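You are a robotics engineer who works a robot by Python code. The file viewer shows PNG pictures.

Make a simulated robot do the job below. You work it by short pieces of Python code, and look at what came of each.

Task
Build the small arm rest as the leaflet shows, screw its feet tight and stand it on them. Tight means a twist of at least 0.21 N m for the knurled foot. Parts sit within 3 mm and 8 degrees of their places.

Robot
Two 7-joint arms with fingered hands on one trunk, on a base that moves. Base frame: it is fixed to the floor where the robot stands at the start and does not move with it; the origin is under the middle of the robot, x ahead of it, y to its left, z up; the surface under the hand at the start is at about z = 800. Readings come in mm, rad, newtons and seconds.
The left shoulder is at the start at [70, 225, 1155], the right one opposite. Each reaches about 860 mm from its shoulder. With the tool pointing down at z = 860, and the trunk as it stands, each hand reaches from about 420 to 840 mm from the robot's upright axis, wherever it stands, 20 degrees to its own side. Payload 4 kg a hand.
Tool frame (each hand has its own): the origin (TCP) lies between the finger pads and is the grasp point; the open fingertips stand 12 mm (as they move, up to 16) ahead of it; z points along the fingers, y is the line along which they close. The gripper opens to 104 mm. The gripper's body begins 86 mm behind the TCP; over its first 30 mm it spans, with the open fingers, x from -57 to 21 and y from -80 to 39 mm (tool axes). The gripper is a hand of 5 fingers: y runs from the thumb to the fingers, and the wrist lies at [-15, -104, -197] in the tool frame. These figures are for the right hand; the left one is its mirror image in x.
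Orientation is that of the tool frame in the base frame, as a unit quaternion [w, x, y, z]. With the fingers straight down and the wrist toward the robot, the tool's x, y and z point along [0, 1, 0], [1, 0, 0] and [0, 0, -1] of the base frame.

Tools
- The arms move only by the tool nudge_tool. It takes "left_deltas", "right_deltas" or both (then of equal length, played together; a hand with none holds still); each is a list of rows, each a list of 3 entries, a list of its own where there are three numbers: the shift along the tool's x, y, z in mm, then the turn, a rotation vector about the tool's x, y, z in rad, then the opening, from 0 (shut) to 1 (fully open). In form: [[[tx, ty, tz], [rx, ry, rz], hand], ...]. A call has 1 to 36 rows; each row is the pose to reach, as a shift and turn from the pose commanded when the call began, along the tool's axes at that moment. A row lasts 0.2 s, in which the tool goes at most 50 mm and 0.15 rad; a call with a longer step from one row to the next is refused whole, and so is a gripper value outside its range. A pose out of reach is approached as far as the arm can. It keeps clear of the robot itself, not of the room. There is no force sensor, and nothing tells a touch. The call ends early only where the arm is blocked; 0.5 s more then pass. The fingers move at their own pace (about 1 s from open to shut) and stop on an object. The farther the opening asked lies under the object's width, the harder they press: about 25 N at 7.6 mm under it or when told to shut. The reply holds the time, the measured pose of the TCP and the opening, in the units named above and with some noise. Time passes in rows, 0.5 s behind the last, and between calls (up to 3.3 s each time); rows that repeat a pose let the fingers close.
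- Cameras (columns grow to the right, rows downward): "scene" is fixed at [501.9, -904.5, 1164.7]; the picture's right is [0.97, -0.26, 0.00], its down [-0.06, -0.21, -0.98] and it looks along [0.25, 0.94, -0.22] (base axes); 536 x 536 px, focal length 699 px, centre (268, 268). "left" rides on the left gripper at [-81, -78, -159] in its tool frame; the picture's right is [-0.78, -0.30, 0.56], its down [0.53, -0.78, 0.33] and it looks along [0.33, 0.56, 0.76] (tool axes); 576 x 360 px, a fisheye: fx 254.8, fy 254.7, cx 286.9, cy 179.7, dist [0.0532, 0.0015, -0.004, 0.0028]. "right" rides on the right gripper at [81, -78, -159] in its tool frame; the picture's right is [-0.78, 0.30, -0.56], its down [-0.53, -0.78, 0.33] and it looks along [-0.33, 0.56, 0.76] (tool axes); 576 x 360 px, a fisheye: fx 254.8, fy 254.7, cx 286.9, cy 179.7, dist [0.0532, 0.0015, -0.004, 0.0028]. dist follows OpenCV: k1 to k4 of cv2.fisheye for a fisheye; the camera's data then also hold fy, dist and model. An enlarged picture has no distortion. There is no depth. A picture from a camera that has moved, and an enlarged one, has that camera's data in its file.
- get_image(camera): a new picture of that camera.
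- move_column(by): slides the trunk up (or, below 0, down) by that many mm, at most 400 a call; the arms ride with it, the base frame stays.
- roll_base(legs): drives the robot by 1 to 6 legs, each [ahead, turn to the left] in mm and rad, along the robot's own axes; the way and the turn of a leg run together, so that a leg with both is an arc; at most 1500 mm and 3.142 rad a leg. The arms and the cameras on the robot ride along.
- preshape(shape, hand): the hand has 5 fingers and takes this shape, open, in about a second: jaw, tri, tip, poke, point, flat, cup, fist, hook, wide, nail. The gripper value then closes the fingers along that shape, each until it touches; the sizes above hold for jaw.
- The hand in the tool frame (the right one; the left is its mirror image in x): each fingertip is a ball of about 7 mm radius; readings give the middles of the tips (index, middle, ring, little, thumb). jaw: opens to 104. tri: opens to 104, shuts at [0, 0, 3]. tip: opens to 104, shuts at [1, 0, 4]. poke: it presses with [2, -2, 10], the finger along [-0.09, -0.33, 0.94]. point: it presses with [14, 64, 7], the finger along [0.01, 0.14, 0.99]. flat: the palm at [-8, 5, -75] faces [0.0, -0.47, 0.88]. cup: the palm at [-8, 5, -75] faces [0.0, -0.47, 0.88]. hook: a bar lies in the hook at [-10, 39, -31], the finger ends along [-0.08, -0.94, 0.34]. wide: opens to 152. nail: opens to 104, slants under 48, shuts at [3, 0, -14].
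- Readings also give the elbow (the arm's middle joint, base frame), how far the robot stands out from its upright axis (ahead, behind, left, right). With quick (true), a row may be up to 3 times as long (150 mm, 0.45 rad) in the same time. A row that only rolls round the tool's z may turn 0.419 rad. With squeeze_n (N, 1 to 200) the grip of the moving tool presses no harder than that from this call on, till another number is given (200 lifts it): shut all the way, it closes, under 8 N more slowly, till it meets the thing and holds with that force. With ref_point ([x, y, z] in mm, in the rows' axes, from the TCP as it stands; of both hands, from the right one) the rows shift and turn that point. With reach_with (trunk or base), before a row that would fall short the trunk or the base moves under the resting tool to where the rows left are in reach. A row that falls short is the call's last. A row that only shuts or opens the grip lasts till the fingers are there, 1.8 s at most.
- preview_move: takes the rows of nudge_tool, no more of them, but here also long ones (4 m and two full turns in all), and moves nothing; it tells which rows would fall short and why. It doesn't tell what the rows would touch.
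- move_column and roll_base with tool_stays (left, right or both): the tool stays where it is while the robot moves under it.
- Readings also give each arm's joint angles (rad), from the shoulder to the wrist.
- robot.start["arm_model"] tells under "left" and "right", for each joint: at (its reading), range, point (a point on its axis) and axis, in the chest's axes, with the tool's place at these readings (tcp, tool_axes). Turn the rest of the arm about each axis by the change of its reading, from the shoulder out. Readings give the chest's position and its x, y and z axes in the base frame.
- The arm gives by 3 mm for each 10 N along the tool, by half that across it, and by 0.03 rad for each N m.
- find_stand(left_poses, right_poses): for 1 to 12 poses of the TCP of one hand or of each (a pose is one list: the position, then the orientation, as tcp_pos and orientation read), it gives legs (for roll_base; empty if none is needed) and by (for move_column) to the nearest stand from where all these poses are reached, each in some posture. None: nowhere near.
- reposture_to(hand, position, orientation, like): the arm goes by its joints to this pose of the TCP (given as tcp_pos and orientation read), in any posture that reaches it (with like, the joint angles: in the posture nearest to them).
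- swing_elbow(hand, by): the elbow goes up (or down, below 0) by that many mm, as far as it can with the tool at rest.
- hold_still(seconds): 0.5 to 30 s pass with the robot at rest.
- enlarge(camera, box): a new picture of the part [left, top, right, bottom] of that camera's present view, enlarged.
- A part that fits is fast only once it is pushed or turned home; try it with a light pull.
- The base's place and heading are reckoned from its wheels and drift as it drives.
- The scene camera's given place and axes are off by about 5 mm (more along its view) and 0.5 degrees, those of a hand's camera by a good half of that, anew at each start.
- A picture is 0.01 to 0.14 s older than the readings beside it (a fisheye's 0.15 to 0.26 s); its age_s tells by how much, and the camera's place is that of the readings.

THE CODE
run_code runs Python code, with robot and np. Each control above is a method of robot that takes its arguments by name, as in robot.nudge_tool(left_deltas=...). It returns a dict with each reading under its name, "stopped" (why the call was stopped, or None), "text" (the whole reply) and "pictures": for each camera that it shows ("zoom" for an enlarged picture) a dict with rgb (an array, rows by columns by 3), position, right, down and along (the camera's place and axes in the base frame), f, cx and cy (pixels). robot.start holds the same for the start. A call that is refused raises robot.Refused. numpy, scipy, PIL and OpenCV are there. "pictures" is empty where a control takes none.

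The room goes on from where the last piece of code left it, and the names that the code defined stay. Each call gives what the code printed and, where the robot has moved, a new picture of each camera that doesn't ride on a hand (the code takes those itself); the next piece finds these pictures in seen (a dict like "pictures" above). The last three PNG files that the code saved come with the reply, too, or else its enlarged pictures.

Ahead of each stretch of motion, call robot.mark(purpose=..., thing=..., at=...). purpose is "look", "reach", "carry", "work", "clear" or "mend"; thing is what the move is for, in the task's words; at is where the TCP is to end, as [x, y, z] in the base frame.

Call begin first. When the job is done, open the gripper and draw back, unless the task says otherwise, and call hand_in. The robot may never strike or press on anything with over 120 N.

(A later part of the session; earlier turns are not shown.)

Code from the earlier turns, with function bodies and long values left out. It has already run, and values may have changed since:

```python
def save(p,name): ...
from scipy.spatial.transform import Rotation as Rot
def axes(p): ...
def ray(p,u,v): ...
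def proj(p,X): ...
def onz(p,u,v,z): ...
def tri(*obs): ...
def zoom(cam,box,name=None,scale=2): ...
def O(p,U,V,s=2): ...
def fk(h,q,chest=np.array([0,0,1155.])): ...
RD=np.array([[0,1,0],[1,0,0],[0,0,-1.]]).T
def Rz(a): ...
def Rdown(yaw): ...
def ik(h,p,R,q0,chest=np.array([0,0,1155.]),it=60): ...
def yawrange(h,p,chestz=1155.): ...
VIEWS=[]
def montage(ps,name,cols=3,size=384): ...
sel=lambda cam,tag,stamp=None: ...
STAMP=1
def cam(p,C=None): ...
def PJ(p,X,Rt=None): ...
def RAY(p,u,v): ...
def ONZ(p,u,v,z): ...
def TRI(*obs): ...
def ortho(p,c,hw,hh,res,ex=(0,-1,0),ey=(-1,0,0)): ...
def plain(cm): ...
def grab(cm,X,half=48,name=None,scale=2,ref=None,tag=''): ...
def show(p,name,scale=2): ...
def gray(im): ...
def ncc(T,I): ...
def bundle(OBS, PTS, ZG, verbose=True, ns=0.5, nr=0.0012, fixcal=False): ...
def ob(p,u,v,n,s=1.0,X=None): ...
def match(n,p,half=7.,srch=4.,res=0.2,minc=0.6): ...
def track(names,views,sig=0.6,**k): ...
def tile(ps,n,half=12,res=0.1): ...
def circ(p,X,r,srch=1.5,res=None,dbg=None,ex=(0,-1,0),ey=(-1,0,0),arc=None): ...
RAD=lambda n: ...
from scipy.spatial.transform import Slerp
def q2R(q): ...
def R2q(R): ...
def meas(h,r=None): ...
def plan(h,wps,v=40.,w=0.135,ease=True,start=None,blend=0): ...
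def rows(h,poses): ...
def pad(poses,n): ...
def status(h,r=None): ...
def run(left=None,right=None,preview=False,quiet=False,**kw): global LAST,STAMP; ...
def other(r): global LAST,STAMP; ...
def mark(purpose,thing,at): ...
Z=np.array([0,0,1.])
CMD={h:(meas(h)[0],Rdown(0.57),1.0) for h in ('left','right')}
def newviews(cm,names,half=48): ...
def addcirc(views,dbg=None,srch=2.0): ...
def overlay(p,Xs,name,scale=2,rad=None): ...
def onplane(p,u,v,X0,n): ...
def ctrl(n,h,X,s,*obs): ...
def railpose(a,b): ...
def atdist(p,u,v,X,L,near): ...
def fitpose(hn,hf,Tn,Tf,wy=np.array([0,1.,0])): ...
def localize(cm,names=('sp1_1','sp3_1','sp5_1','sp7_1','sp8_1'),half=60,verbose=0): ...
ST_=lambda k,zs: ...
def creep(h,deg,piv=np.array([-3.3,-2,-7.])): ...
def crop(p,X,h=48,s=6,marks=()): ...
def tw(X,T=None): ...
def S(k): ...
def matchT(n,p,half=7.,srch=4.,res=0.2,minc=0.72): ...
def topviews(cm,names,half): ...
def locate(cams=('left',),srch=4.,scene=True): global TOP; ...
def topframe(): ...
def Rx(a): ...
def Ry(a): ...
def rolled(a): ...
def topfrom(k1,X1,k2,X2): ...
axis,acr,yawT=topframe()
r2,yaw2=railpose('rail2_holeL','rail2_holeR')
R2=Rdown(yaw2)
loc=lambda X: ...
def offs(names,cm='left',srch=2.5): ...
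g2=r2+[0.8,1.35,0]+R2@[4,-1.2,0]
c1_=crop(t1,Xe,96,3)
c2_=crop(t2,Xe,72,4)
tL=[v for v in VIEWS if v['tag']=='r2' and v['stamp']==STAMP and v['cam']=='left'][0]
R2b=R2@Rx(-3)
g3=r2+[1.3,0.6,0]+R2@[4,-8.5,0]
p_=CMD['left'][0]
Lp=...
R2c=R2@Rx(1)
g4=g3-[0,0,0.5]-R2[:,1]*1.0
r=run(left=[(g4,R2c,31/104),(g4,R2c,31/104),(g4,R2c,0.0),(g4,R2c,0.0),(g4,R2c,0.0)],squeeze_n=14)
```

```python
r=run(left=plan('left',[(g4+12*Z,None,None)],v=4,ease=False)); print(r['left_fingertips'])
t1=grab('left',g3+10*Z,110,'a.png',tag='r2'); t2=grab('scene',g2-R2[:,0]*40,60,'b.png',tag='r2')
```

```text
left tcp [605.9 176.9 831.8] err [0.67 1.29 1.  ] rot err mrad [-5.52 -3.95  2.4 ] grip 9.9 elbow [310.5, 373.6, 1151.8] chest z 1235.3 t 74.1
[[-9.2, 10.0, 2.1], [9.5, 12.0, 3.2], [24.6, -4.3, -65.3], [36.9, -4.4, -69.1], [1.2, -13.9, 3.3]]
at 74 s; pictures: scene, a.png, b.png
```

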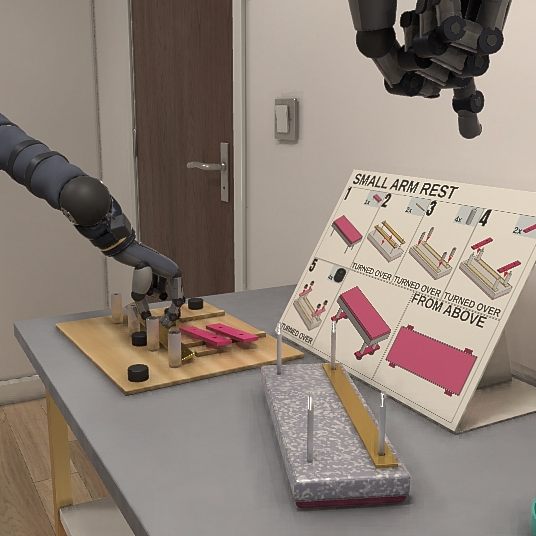

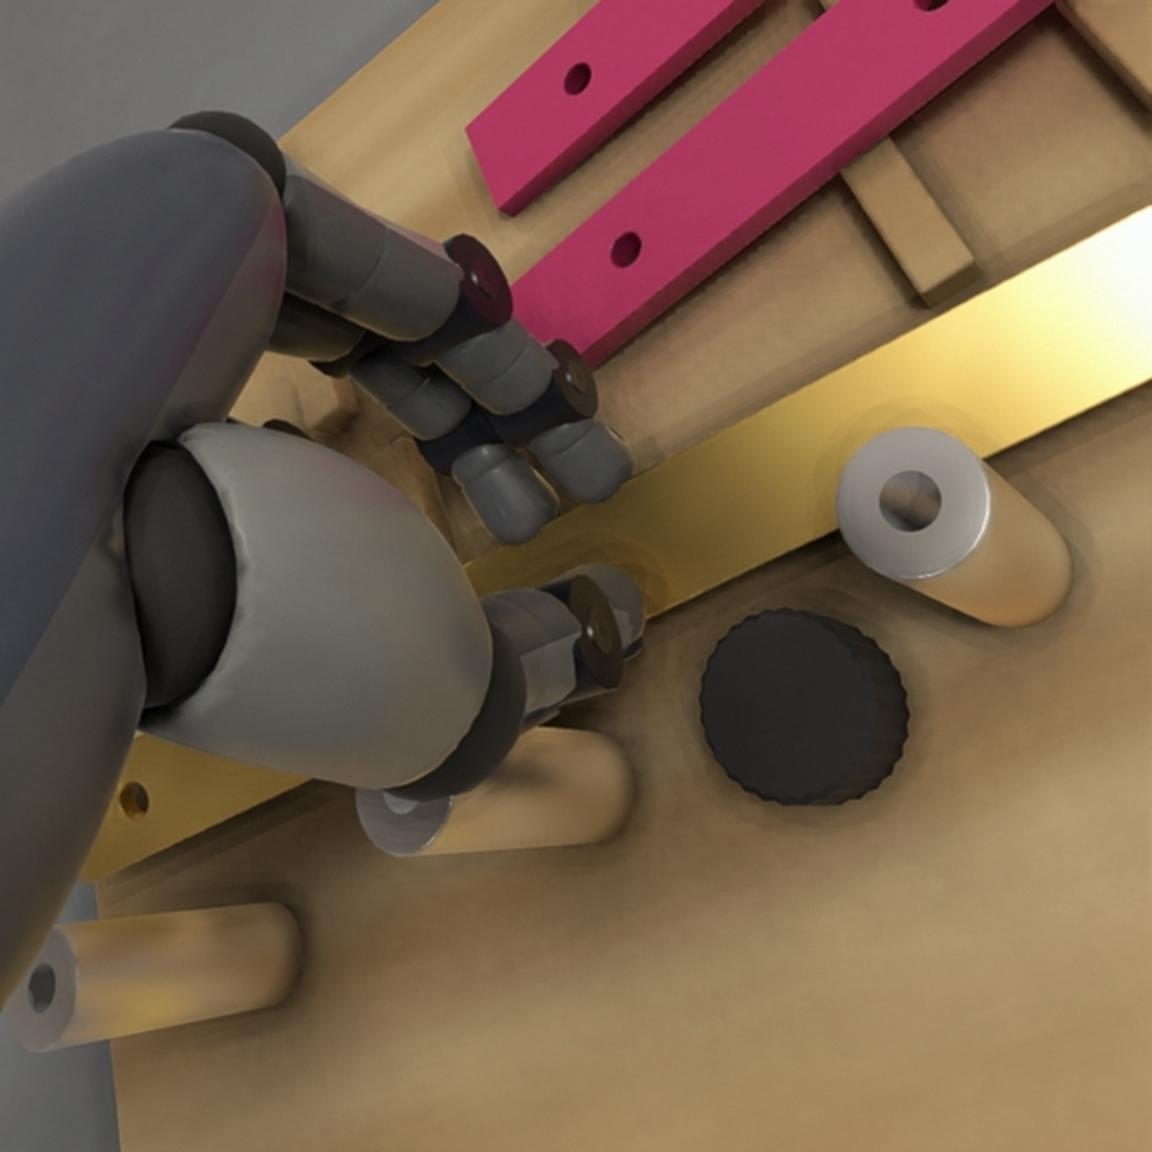

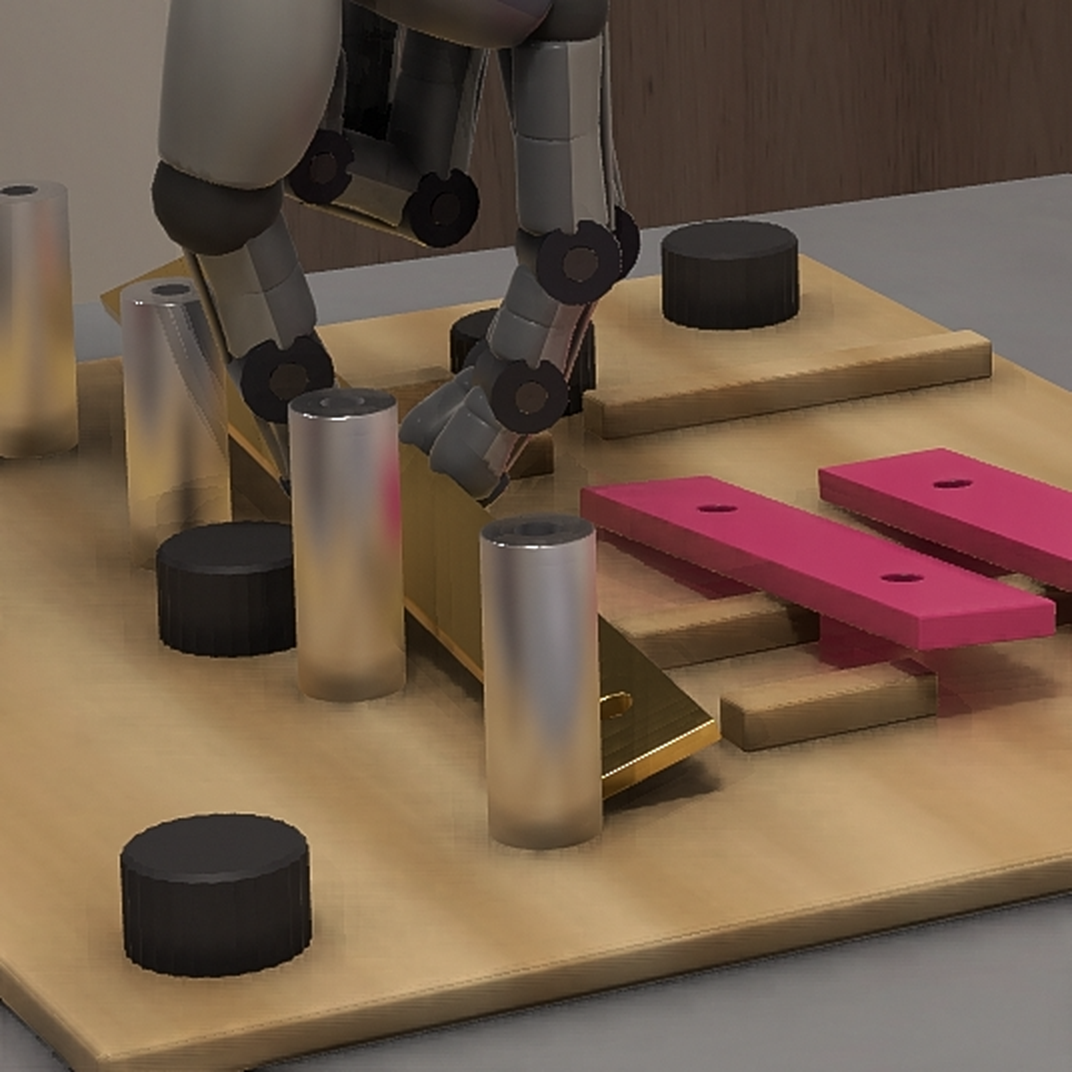

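```python
r=other(robot.hold_still(seconds=0.6)); status('left'); print(r['left_fingertips'])
t1=grab('left',g3+10*Z,110,'a.png',tag='r2'); t2=grab('scene',g2-R2[:,0]*40,60,'b.png',tag='r2')
```

```text
left tcp [606.  177.1 831.5] err [0.77 1.49 0.7 ] rot err mrad [-5.52 -3.95  2.4 ] grip 9.5 elbow [310.5, 373.6, 1151.8] chest z 1235.3 t 74.7
[[-9.2, 10.0, 2.1], [7.8, 12.2, 3.0], [24.6, -4.3, -65.3], [36.9, -4.7, -70.3], [1.2, -13.9, 3.3]]
at 75 s; pictures: scene, a.png, b.png
```

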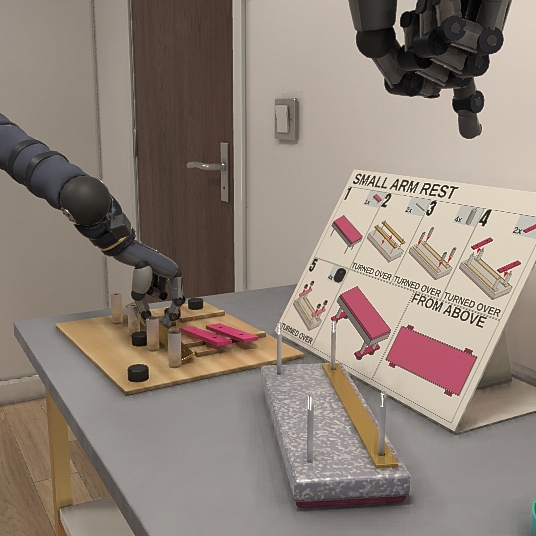

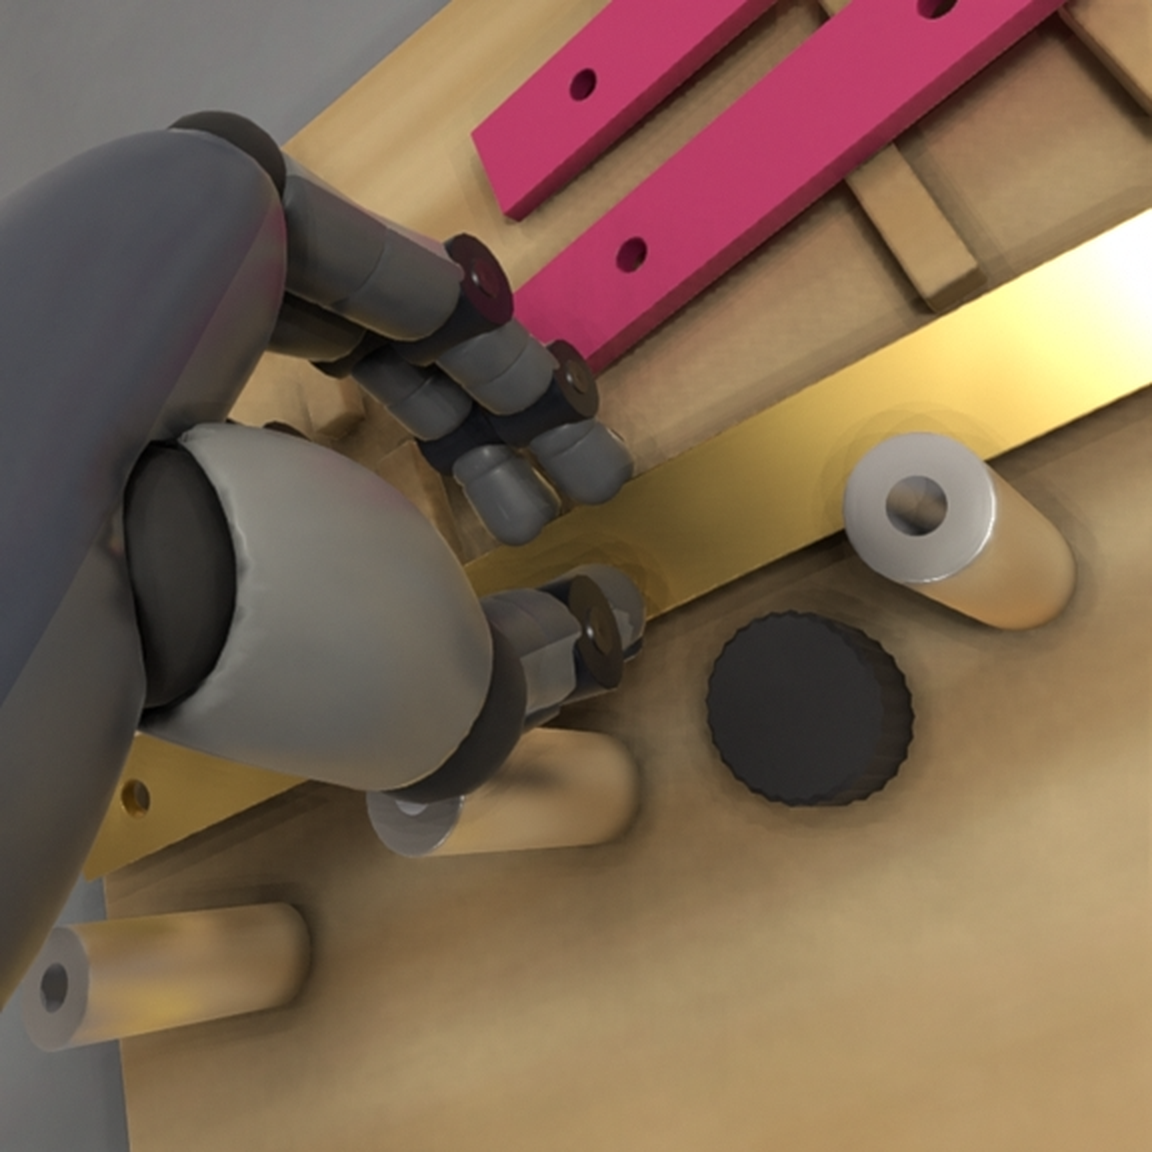

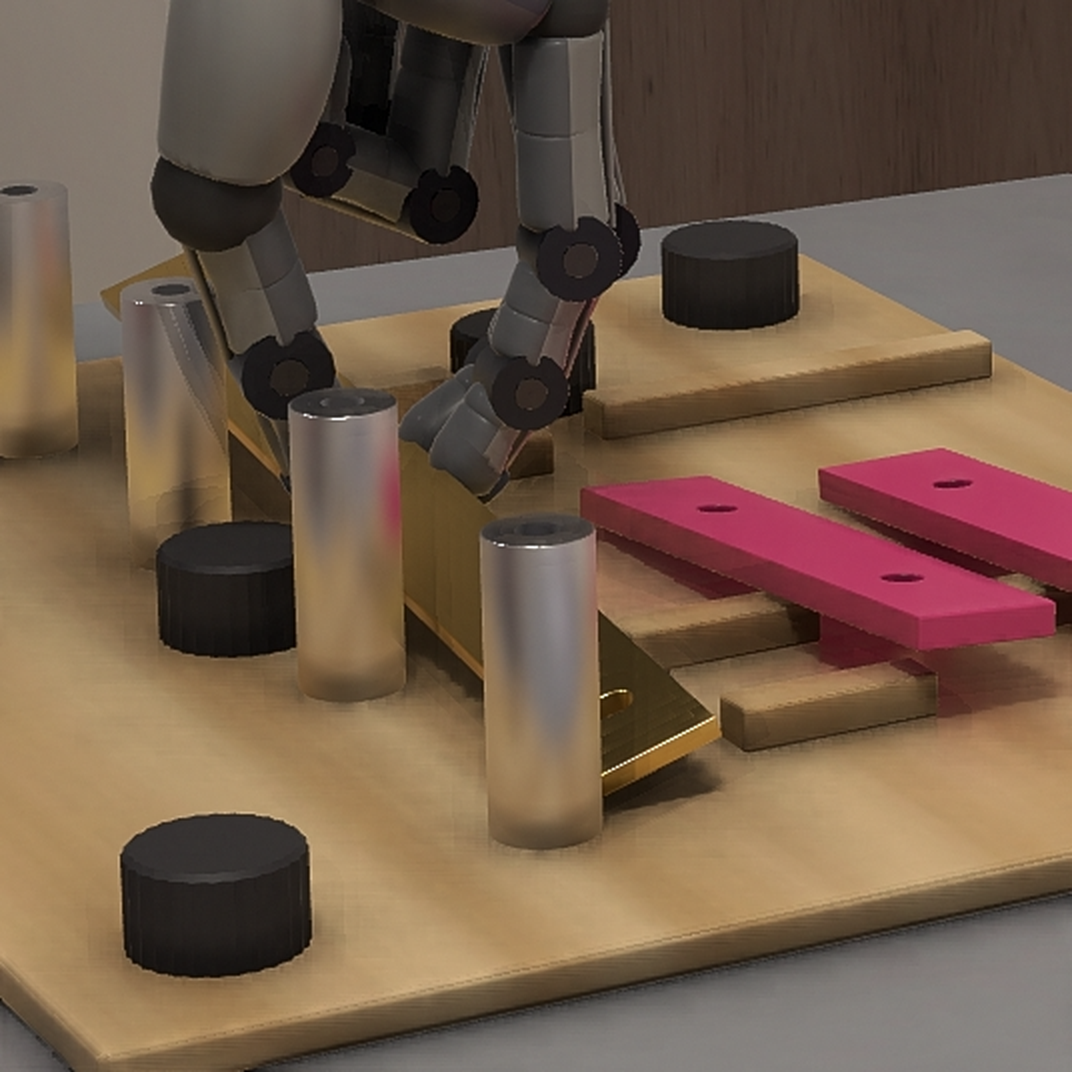

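```python
mark('carry','second brass rail',(715,-204,915))
p_=CMD['left'][0]
r=run(left=plan('left',[(p_+15*Z+R2[:,1]*3,None,None,7),(p_+62*Z+R2[:,1]*5,None,None,14)])); print(r['left_fingertips'])
tp,tR=meas('left')
Xn0=tp+tR@[-118,-3,14]; Xf0=tp+tR@[110,3,2]
a=grab('left',Xn0,48,tag='r2'); b=grab('scene',Xn0,45,tag='r2'); c=grab('left',Xf0,48,tag='r2'); d=grab('scene',Xf0,45,tag='r2')
montage([a,b,c,d],'a.png',2,576)
```

```text
left tcp [610.1 176.3 895.5] err [ 0.07 -0.7   2.7 ] rot err mrad [-5.52 -3.95  2.4 ] grip 9.0 elbow [302.9, 380.9, 1173.9] chest z 1235.3 t 76.5
[[-8.1, 10.8, 4.1], [8.1, 10.5, 4.5], [24.6, -4.3, -65.3], [36.9, -4.7, -70.3], [-0.6, -13.2, 2.1]]
at 77 s; pictures: scene, a.png
```

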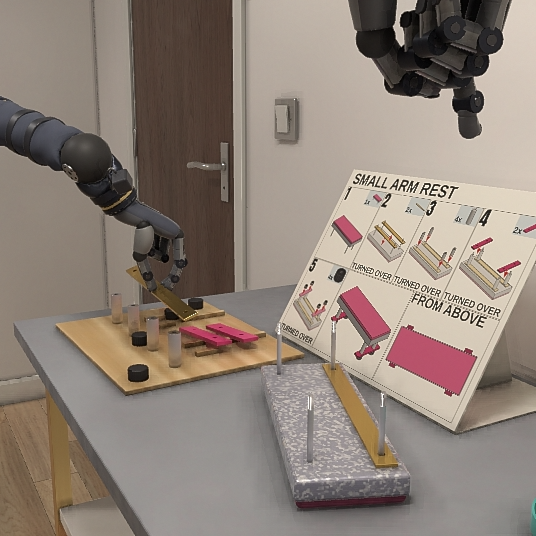

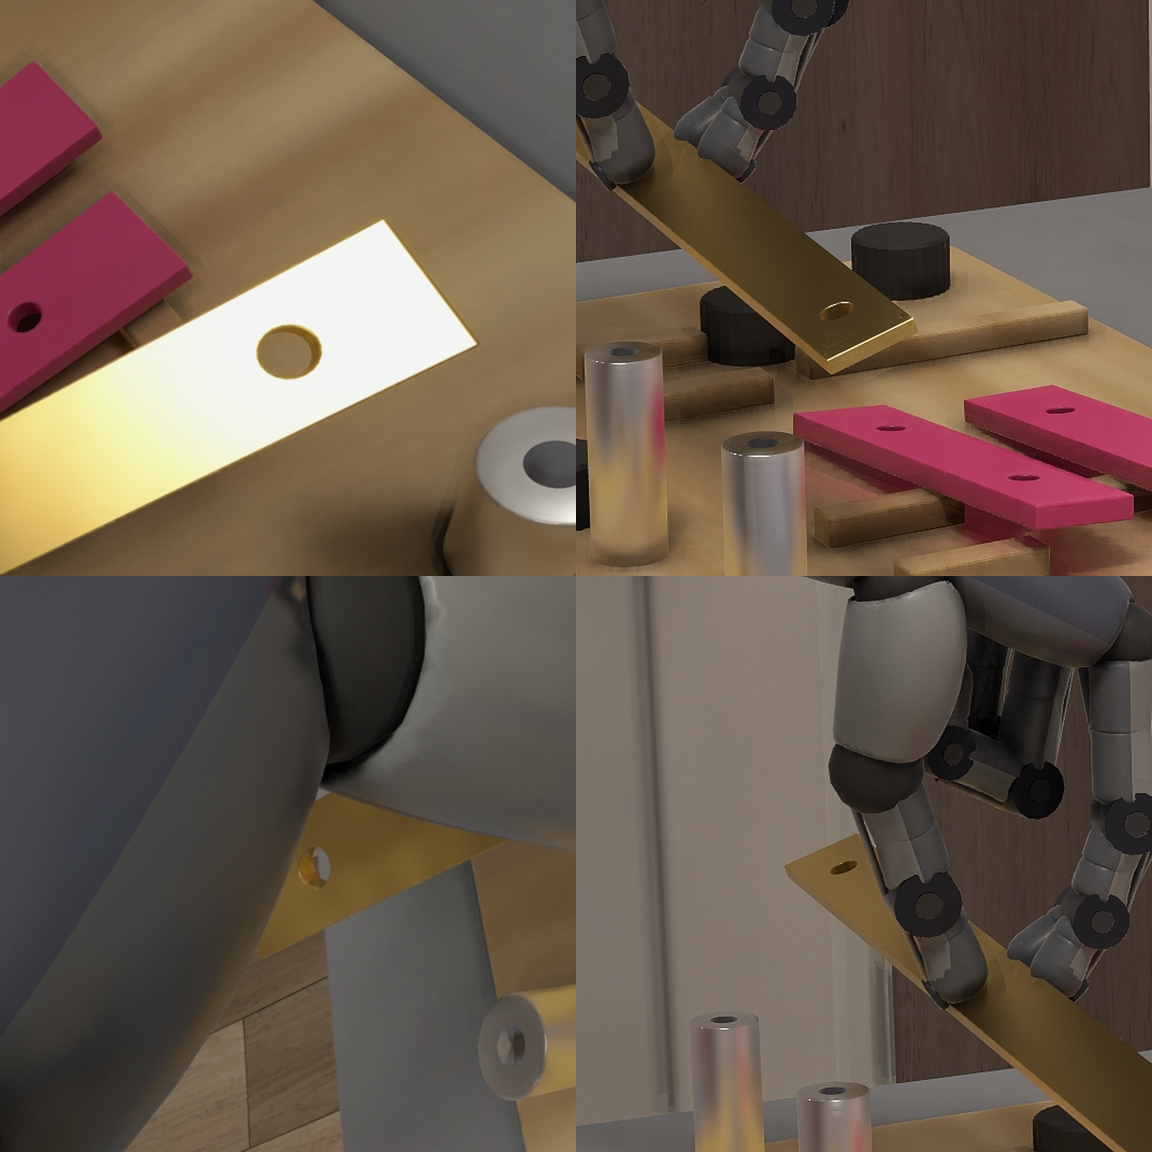

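```python
k=536/576
Xn,e=TRI((a,289,351.5),(b,(837-576)*k,311*k)); print(Xn,e)
Xf,e=TRI((c,314.5,867-576),(d,(843.5-576)*k,(867-576)*k)); print(Xf,e,np.linalg.norm(Xf-Xn))
c1,e1=TRI((a,385,219),(b,(913-576)*k,320*k)); c2,e2=TRI((a,478,345),(b,(826-576)*k,360*k)); print(c1-c2,e1,e2)
hn,hf,wy=tR.T@(Xn-tp),tR.T@(Xf-tp),tR.T@(c1-c2); wy/=np.linalg.norm(wy); print(hn,hf,wy,np.degrees(np.arctan2(wy[2],wy[1])))
pT,RT=fitpose(hn,hf,S('C')+14*Z,S('A')+14*Z,wy); print(pT,Rot.from_matrix(RT@RD.T).as_euler('zyx',degrees=True),RT[:,2])
p0=CMD['left'][0]
Lp=plan('left',[(p0+[18,-60,42],Slerp([0,1],Rot.from_matrix([CMD['left'][1],RT]))(0.35).as_matrix(),None,24),(pT+[-8,30,22],RT,None,28),(pT,None,None,12)],blend=1.2,w=0.07)
run(left=Lp+plan('left',[(pT-75*Z,None,None)],start=Lp[-1]),preview=True)
```

```text
[632.55  58.96 879.9 ] [0.38 0.38]
[576.16 284.38 892.93] [0.29 0.29] 232.73418575102846
[20.04  4.32  6.56] [0.54 0.54] [0.45 0.45]
[-118.83  -11.06   16.53] [113.28  -2.29   1.88] [-0.07  0.95 -0.32] -18.632191139085197
[ 724.19 -201.44  920.88] [-4.85 18.98 -1.15] [-0.33 -0.02 -0.95]
22 rows: every row is in reach
left fingertips at the last pose, as now bent (base frame): [[732.0, -210.0, 840.0], [733.0, -194.0, 839.0], [743.0, -175.0, 909.0], [745.0, -163.0, 913.0], [711.0, -200.0, 848.0]]
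at 77 s; pictures: scene
```

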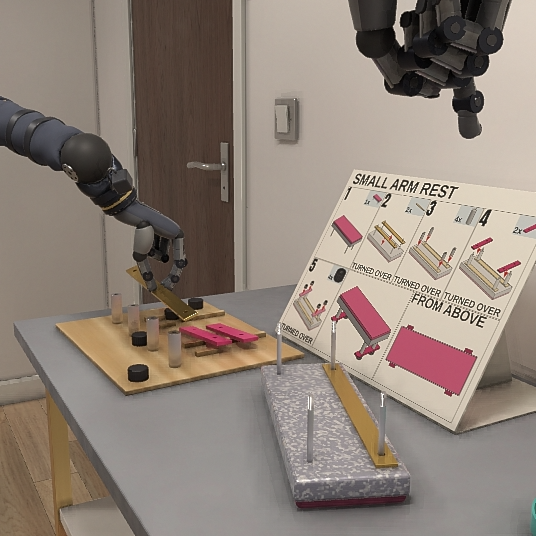

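```python
mark('carry','second brass rail',pT)
r=run(left=Lp+[Lp[-1]]); print(r['left_fingertips'])
locate(('left','right'))
def look2(kn,kf,dz,cams=('left','scene','right'),h=48,s=6):
    cr=[];ims=[]
    for cm in cams:
        for kk in (kn,kf):
            X=S(kk)+dz*Z; p=grab(cm,X,48 if cm!='scene' else 45,tag=kk)
            c_=crop(p,X,h,s,marks=[S(kk),X]); cr.append(c_); ims.append(c_[0])
    return cr,ims
cr,ims=look2('C','A',14,h=64,s=6); montage(ims,'a.png',3,384)
show(plain('left'),'b.png')
```

```text
left tcp [ 723.9 -202.6  921.8] err [-0.29 -1.16  0.92] rot err mrad [-1.01 -4.63  5.03] grip 7.2 elbow [531.9, 92.6, 1134.8] chest z 1235.2 t 80.9
[[-9.3, 11.0, 4.4], [9.4, 10.8, 4.5], [24.6, -4.3, -65.3], [36.9, -4.7, -70.3], [0.0, -11.5, 2.7]]
top [28.23  1.36 40.48] n {'scene': 26, 'left': 9, 'right': 57} rms 0.23 cam [ 0.42 -0.62  0.06 -1.45 -0.7   1.04 -0.03 -0.12  0.14  0.12 -0.26  0.75]
at 81 s; pictures: scene, a.png, b.png
```

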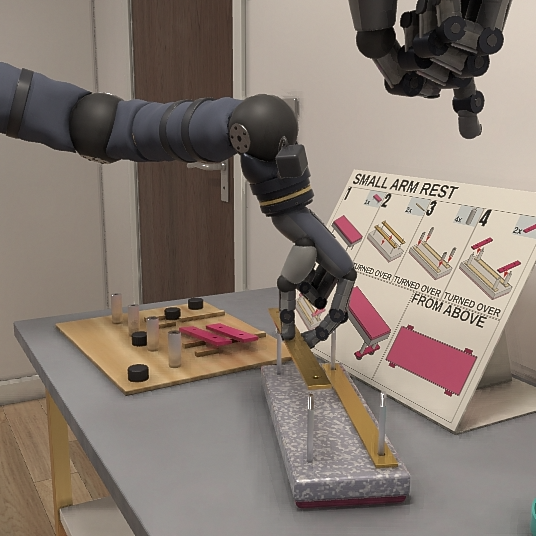

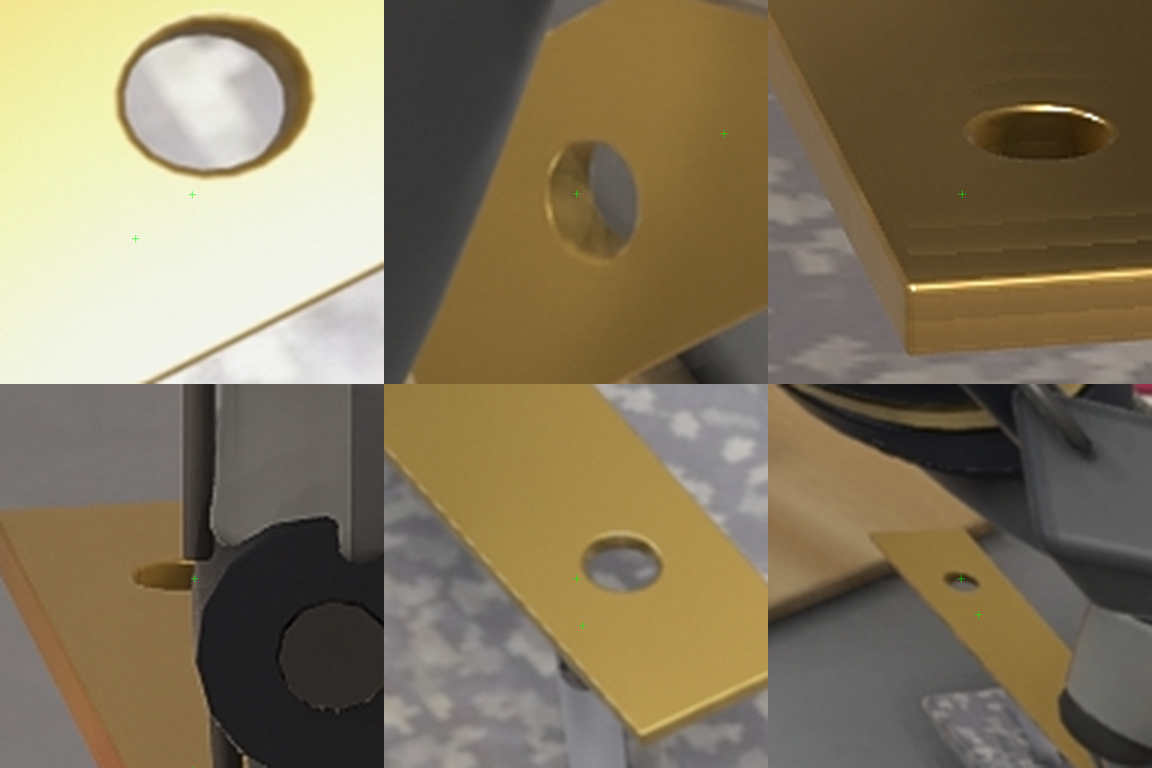

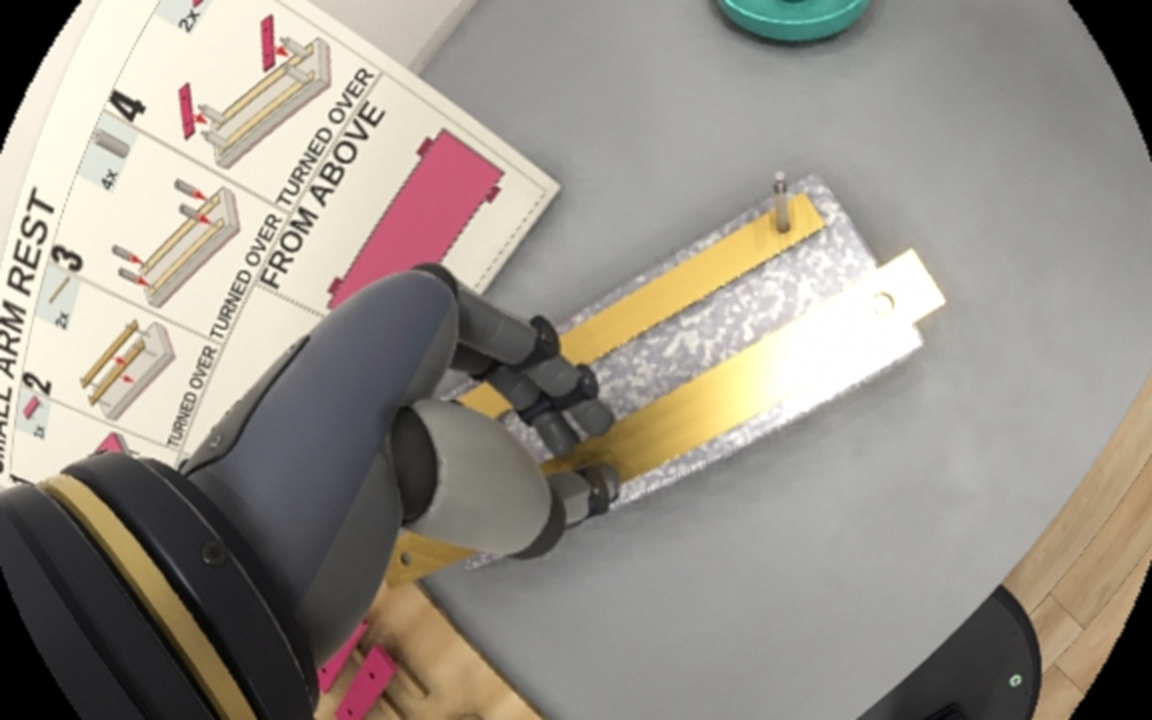

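```python
F=lambda i,U,V:cr[i][1]((U%384)*2,(V%384)*2)
Xn,e=TRI(F(0,215,96),F(2,1041,132),F(4,622,563)); print(Xn-S('C'),e)
Xf,e=TRI(F(1,592,202),F(3,187,575),F(5,962,581)); print(Xf-S('A'),e,np.linalg.norm(Xf-Xn))
def fixlen(Xn,Xf,L=229.5): return Xn+(Xf-Xn)*L/np.linalg.norm(Xf-Xn)
Xf=fixlen(Xn,Xf); 
pc,Rc,_=CMD['left']; hn,hf=Rc.T@(Xn-pc),Rc.T@(Xf-pc); print(hn,hf)
wy=Rot.from_euler('x',-16.5,degrees=True).apply([0,1,0])
pT,RT=fitpose(hn,hf,S('C')+8*Z,S('A')+8*Z,wy); print(pT-pc,Rot.from_matrix(RT@Rc.T).as_rotvec(degrees=True))
Lp=plan('left',[(pT,RT,None)],v=4,w=0.025,ease=False)
r=run(left=Lp+[Lp[-1]]); print(r['left_fingertips'])
locate(('left','right'))
cr,ims=look2('C','A',8,h=48,s=8); montage(ims,'a.png',3,384)
```

```text
[ 3.4  -2.62 18.26] [0.22 0.11 0.27]
[-0.94 -1.69 14.89] [0.24 0.09 0.33] 229.8724552688699
[-119.73   -8.96   11.35] [109.49  -3.36   1.48]
[-1.29  2.15 -8.19] [ 0.54 -2.38 -1.09]
left tcp [ 722.6 -199.9  913.9] err [-0.3  -0.61  1.21] rot err mrad [ 3.82 -1.51 -0.61] grip 7.2 elbow [528.4, 100.6, 1130.9] chest z 1235.2 t 81.9
[[-9.3, 11.0, 4.4], [9.4, 10.8, 4.5], [24.6, -4.3, -65.3], [36.9, -4.7, -70.3], [0.0, -11.5, 2.7]]
top [28.24  1.36 40.39] n {'scene': 22, 'left': 8, 'right': 38} rms 0.21 cam [ 0.44 -0.53  0.02 -1.01 -0.72  0.19 -0.03 -0.09  0.21  0.1  -0.14  0.89]
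at 82 s; pictures: scene, a.png
```

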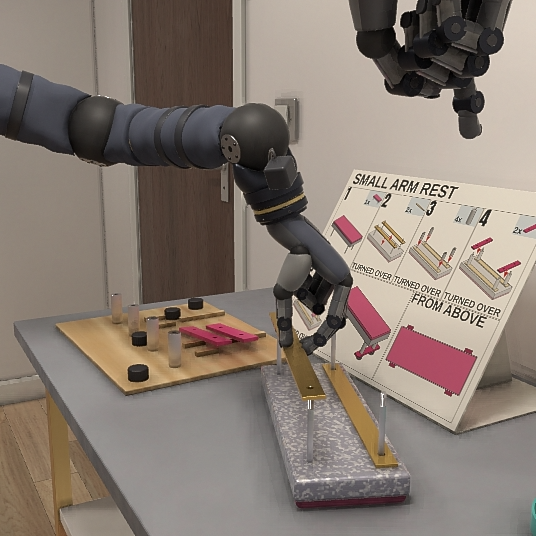

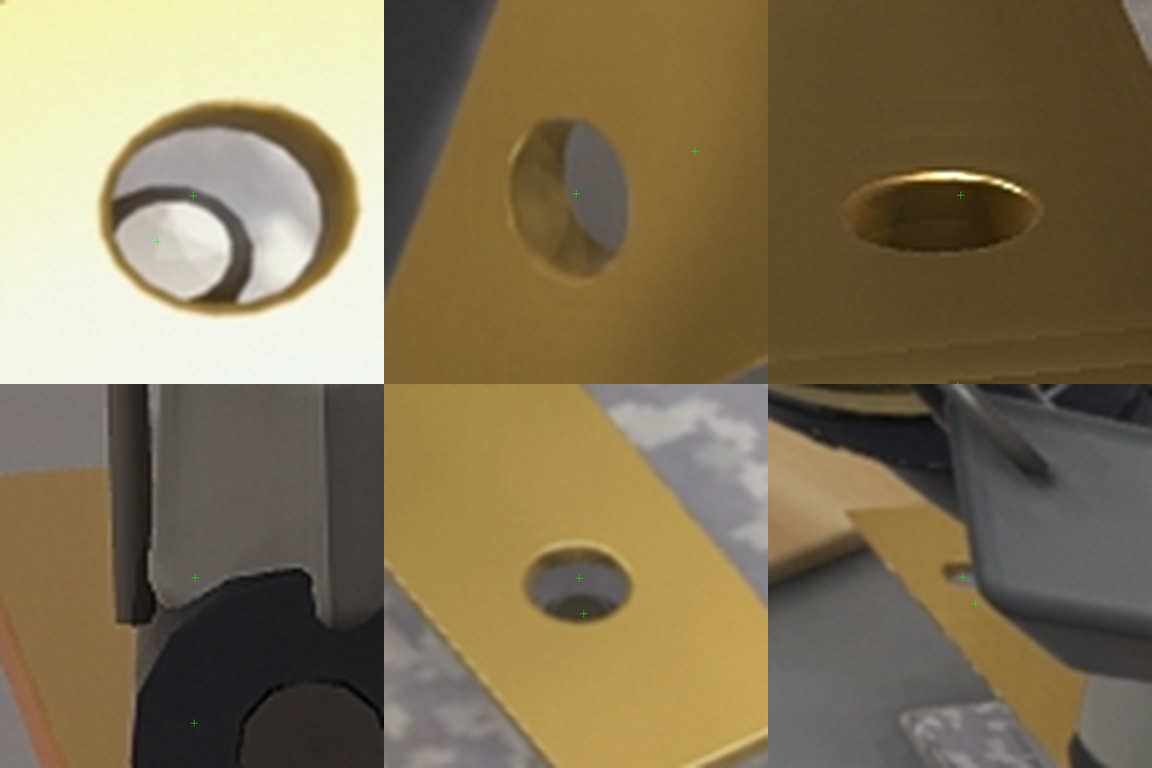

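```python
Xn,e=TRI(F(0,218,203),F(2,941,212),F(4,578,582)); print(Xn-S('C'),e)
Xf=atdist(*F(1,569,200),Xn,229.5,S('A')+8*Z); print(Xf-S('A'), TRI(F(1,569,200),F(5,965,574))[0]-S('A'))
pc,Rc,_=CMD['left']; hn,hf=Rc.T@(Xn-pc),Rc.T@(Xf-pc); print(hn,hf)
W=[(*fitpose(hn,hf,S('C')+dz*Z,S('A')+dz*Z,wy),0.0) for dz in (7,6,4,1.5,-2,-6,-9)]
print(W[0][0]-pc,Rot.from_matrix(W[0][1]@Rc.T).as_rotvec(degrees=True))
r=run(left=W,squeeze_n=10); print(r['left_fingertips'])
a=grab('left',S('C'),48);c=grab('left',S('A'),48); b=grab('scene',S('C'),45); d=grab('scene',S('A'),45)
montage([a,c,b,d],'a.png',2,576)
```

```text
[-0.62 -0.31  7.69] [0.18 0.33 0.41]
[-0.24 -0.34  8.9 ] [-1.66 -6.35 15.15]
[-120.07   -9.44   11.83] [109.09  -3.8    0.69]
[ 0.43  0.36 -1.32] [-0.3   0.03  0.1 ]
left tcp [ 724.  -198.3  895.4] err [0.67 0.63 0.03] rot err mrad [-1.27  0.02 -5.12] grip 8.2 elbow [528.2, 100.3, 1122.2] chest z 1235.2 t 83.6
[[-9.3, 11.0, 4.4], [9.3, 11.6, 4.4], [24.6, -4.3, -65.3], [36.9, -4.7, -70.3], [0.0, -11.5, 2.7]]
at 84 s; pictures: scene, a.png
```

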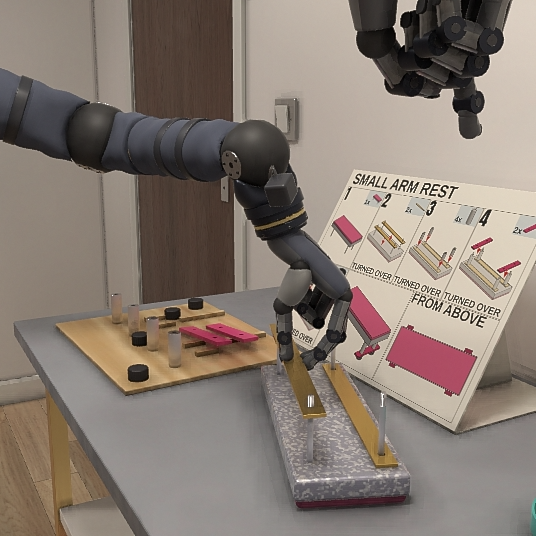

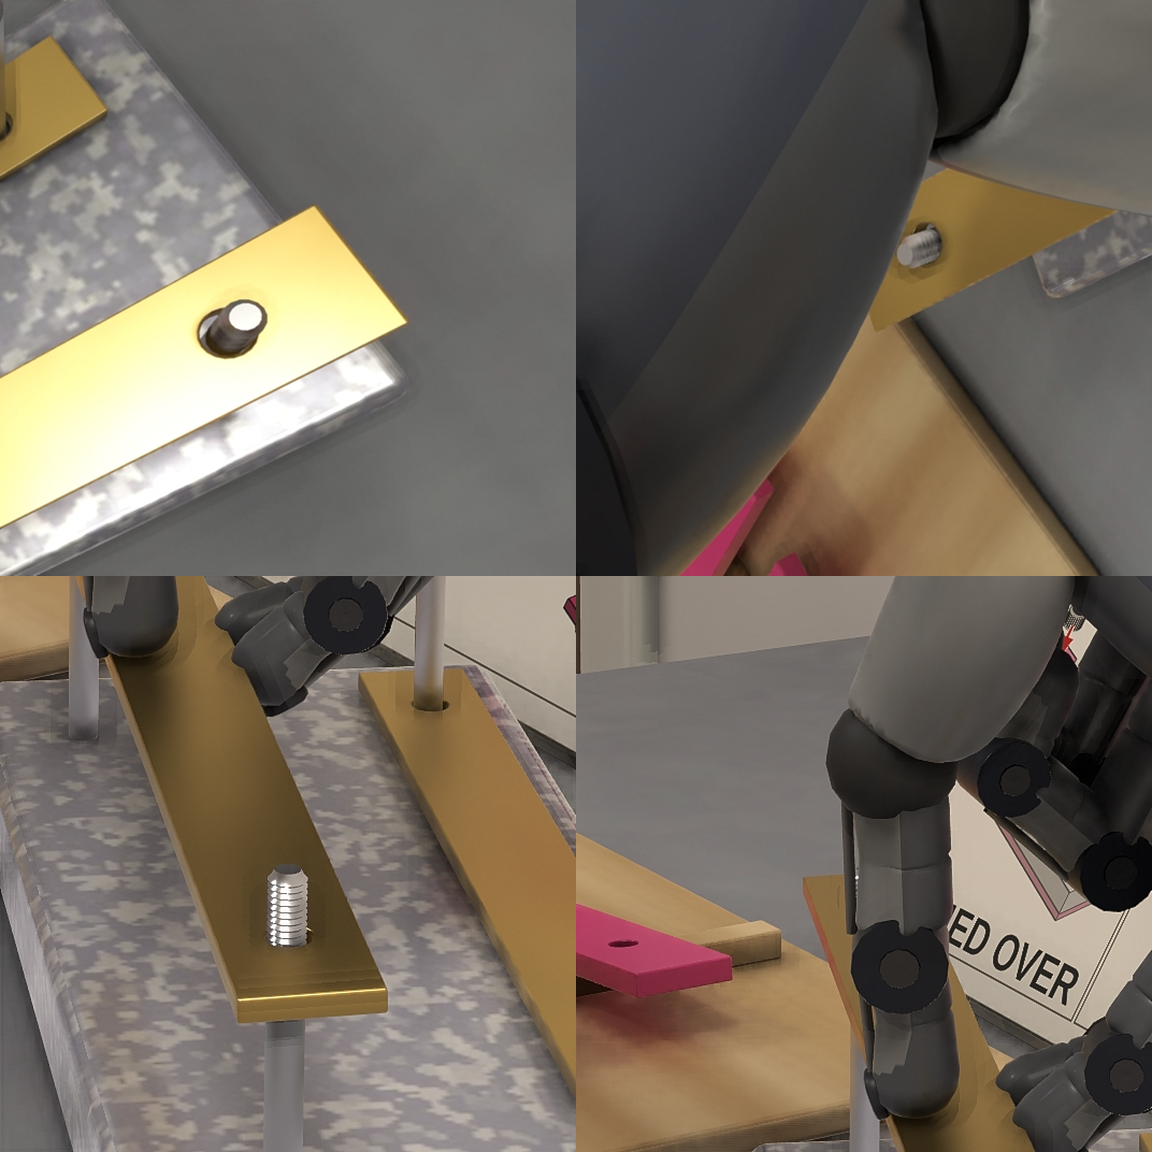

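```python
sh=np.array([-0.45,-0.25,0])
W=[(*fitpose(hn,hf,S('C')+dz*Z+sh,S('A')+(dz-t)*Z+sh,wy),0.0) for dz,t in ((-10,2),(-13,4),(-18,4),(-23,4),(-28,4))]
r=run(left=W); print(r['left_fingertips'])
a=grab('left',S('C')-25*Z,48);c=grab('left',S('A')-25*Z,48); b=grab('scene',(S('C')+S('A'))/2-25*Z,70)
montage([overlay(a,[S('C')-28*Z],None,1),overlay(c,[S('A')-28*Z],None,1),overlay(b,[S('C')-28*Z,S('A')-28*Z+19*axis-11*acr],None,1)],'a.png',2,576)
```

```text
left tcp [ 720.6 -199.2  874.5] err [-2.29 -0.08  0.24] rot err mrad [ 0.85  2.62 -2.95] grip 8.2 elbow [522.8, 98.0, 1111.4] chest z 1235.2 t 84.9
[[-9.3, 11.0, 4.4], [9.3, 11.6, 4.4], [24.6, -4.3, -65.3], [36.9, -4.7, -70.3], [0.0, -11.5, 2.7]]
at 85 s; pictures: scene, a.png
```

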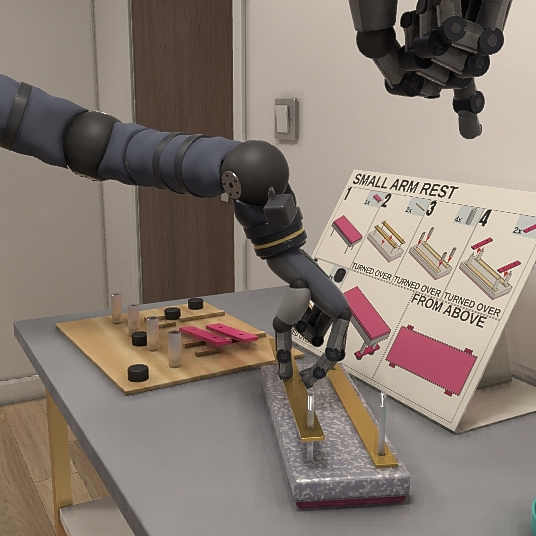

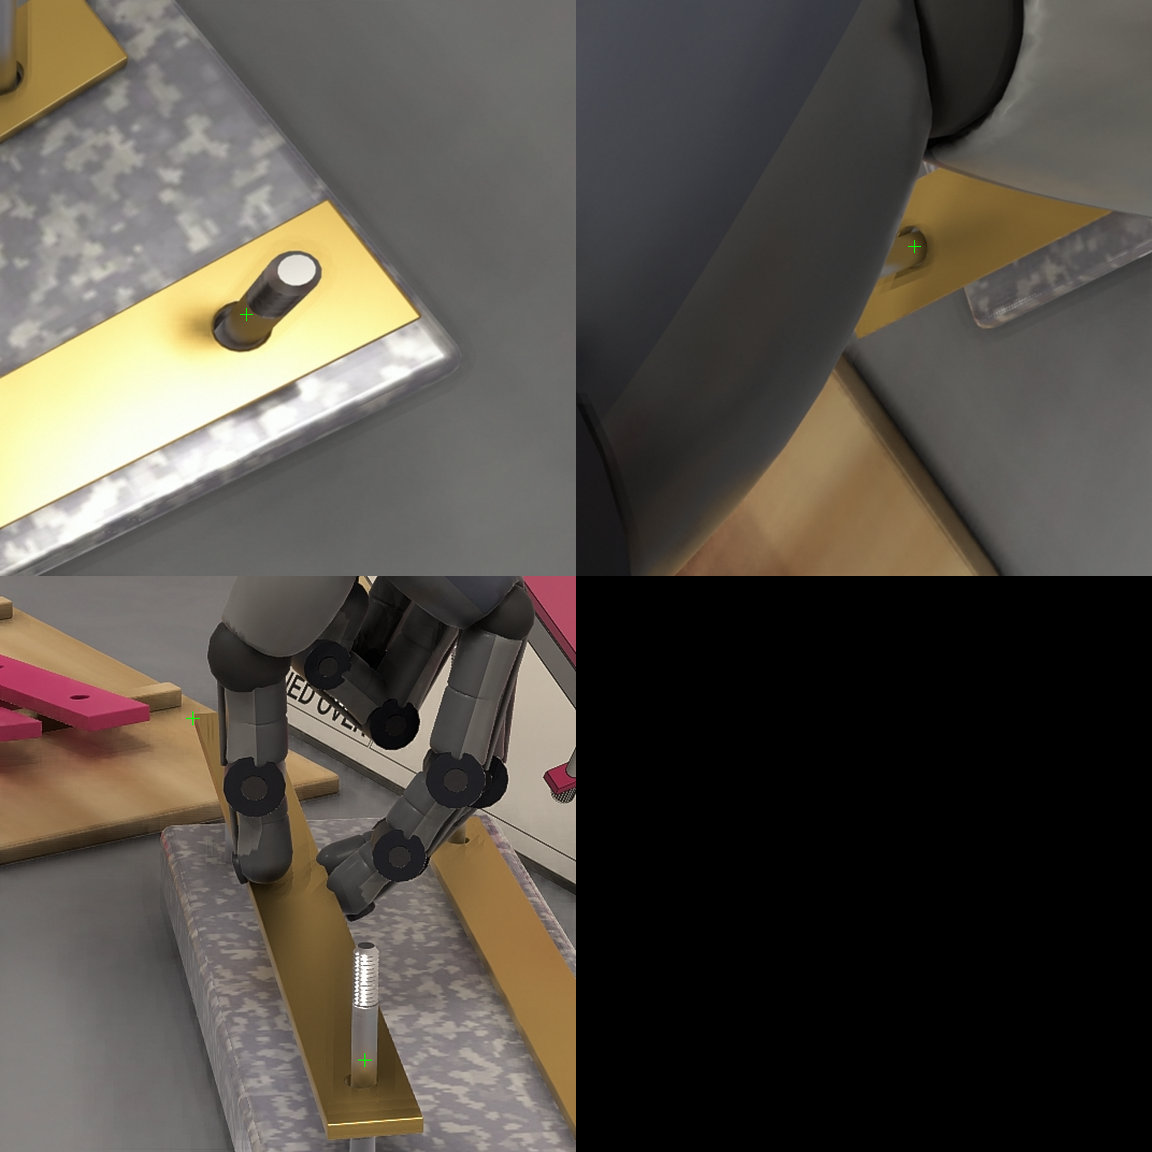

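```python
sh=np.array([0.1,0.1,0])
W=[(*fitpose(hn,hf,S('C')+dz*Z+sh,S('A')+(dz-t)*Z+sh,wy),0.0) for dz,t in ((-30,7),(-34,10),(-39,11),(-44,11),(-49,11),(-53,11))]
r=run(left=W); print(r['left_fingertips'])
a=grab('left',S('C')-55*Z,48);c=grab('left',S('A')-55*Z,48); b=grab('scene',(S('C')+S('A'))/2-55*Z,80)
montage([overlay(a,[S('C')-64*Z],None,1),overlay(c,[S('A')-64*Z],None,1),overlay(b,[S('C')-64*Z,S('A')-64*Z+19*axis-11*acr],None,1)],'a.png',2,576)
```

```text
left tcp [ 722.8 -199.6  846.8] err [-0.66 -0.95  1.22] rot err mrad [ 4.08  4.16 -3.48] grip 8.2 elbow [517.9, 98.2, 1097.6] chest z 1235.2 t 86.5
[[-9.3, 11.0, 4.4], [9.3, 11.6, 4.4], [24.6, -4.3, -65.3], [36.9, -4.7, -70.3], [0.0, -11.5, 2.7]]
at 87 s; pictures: scene, a.png
```

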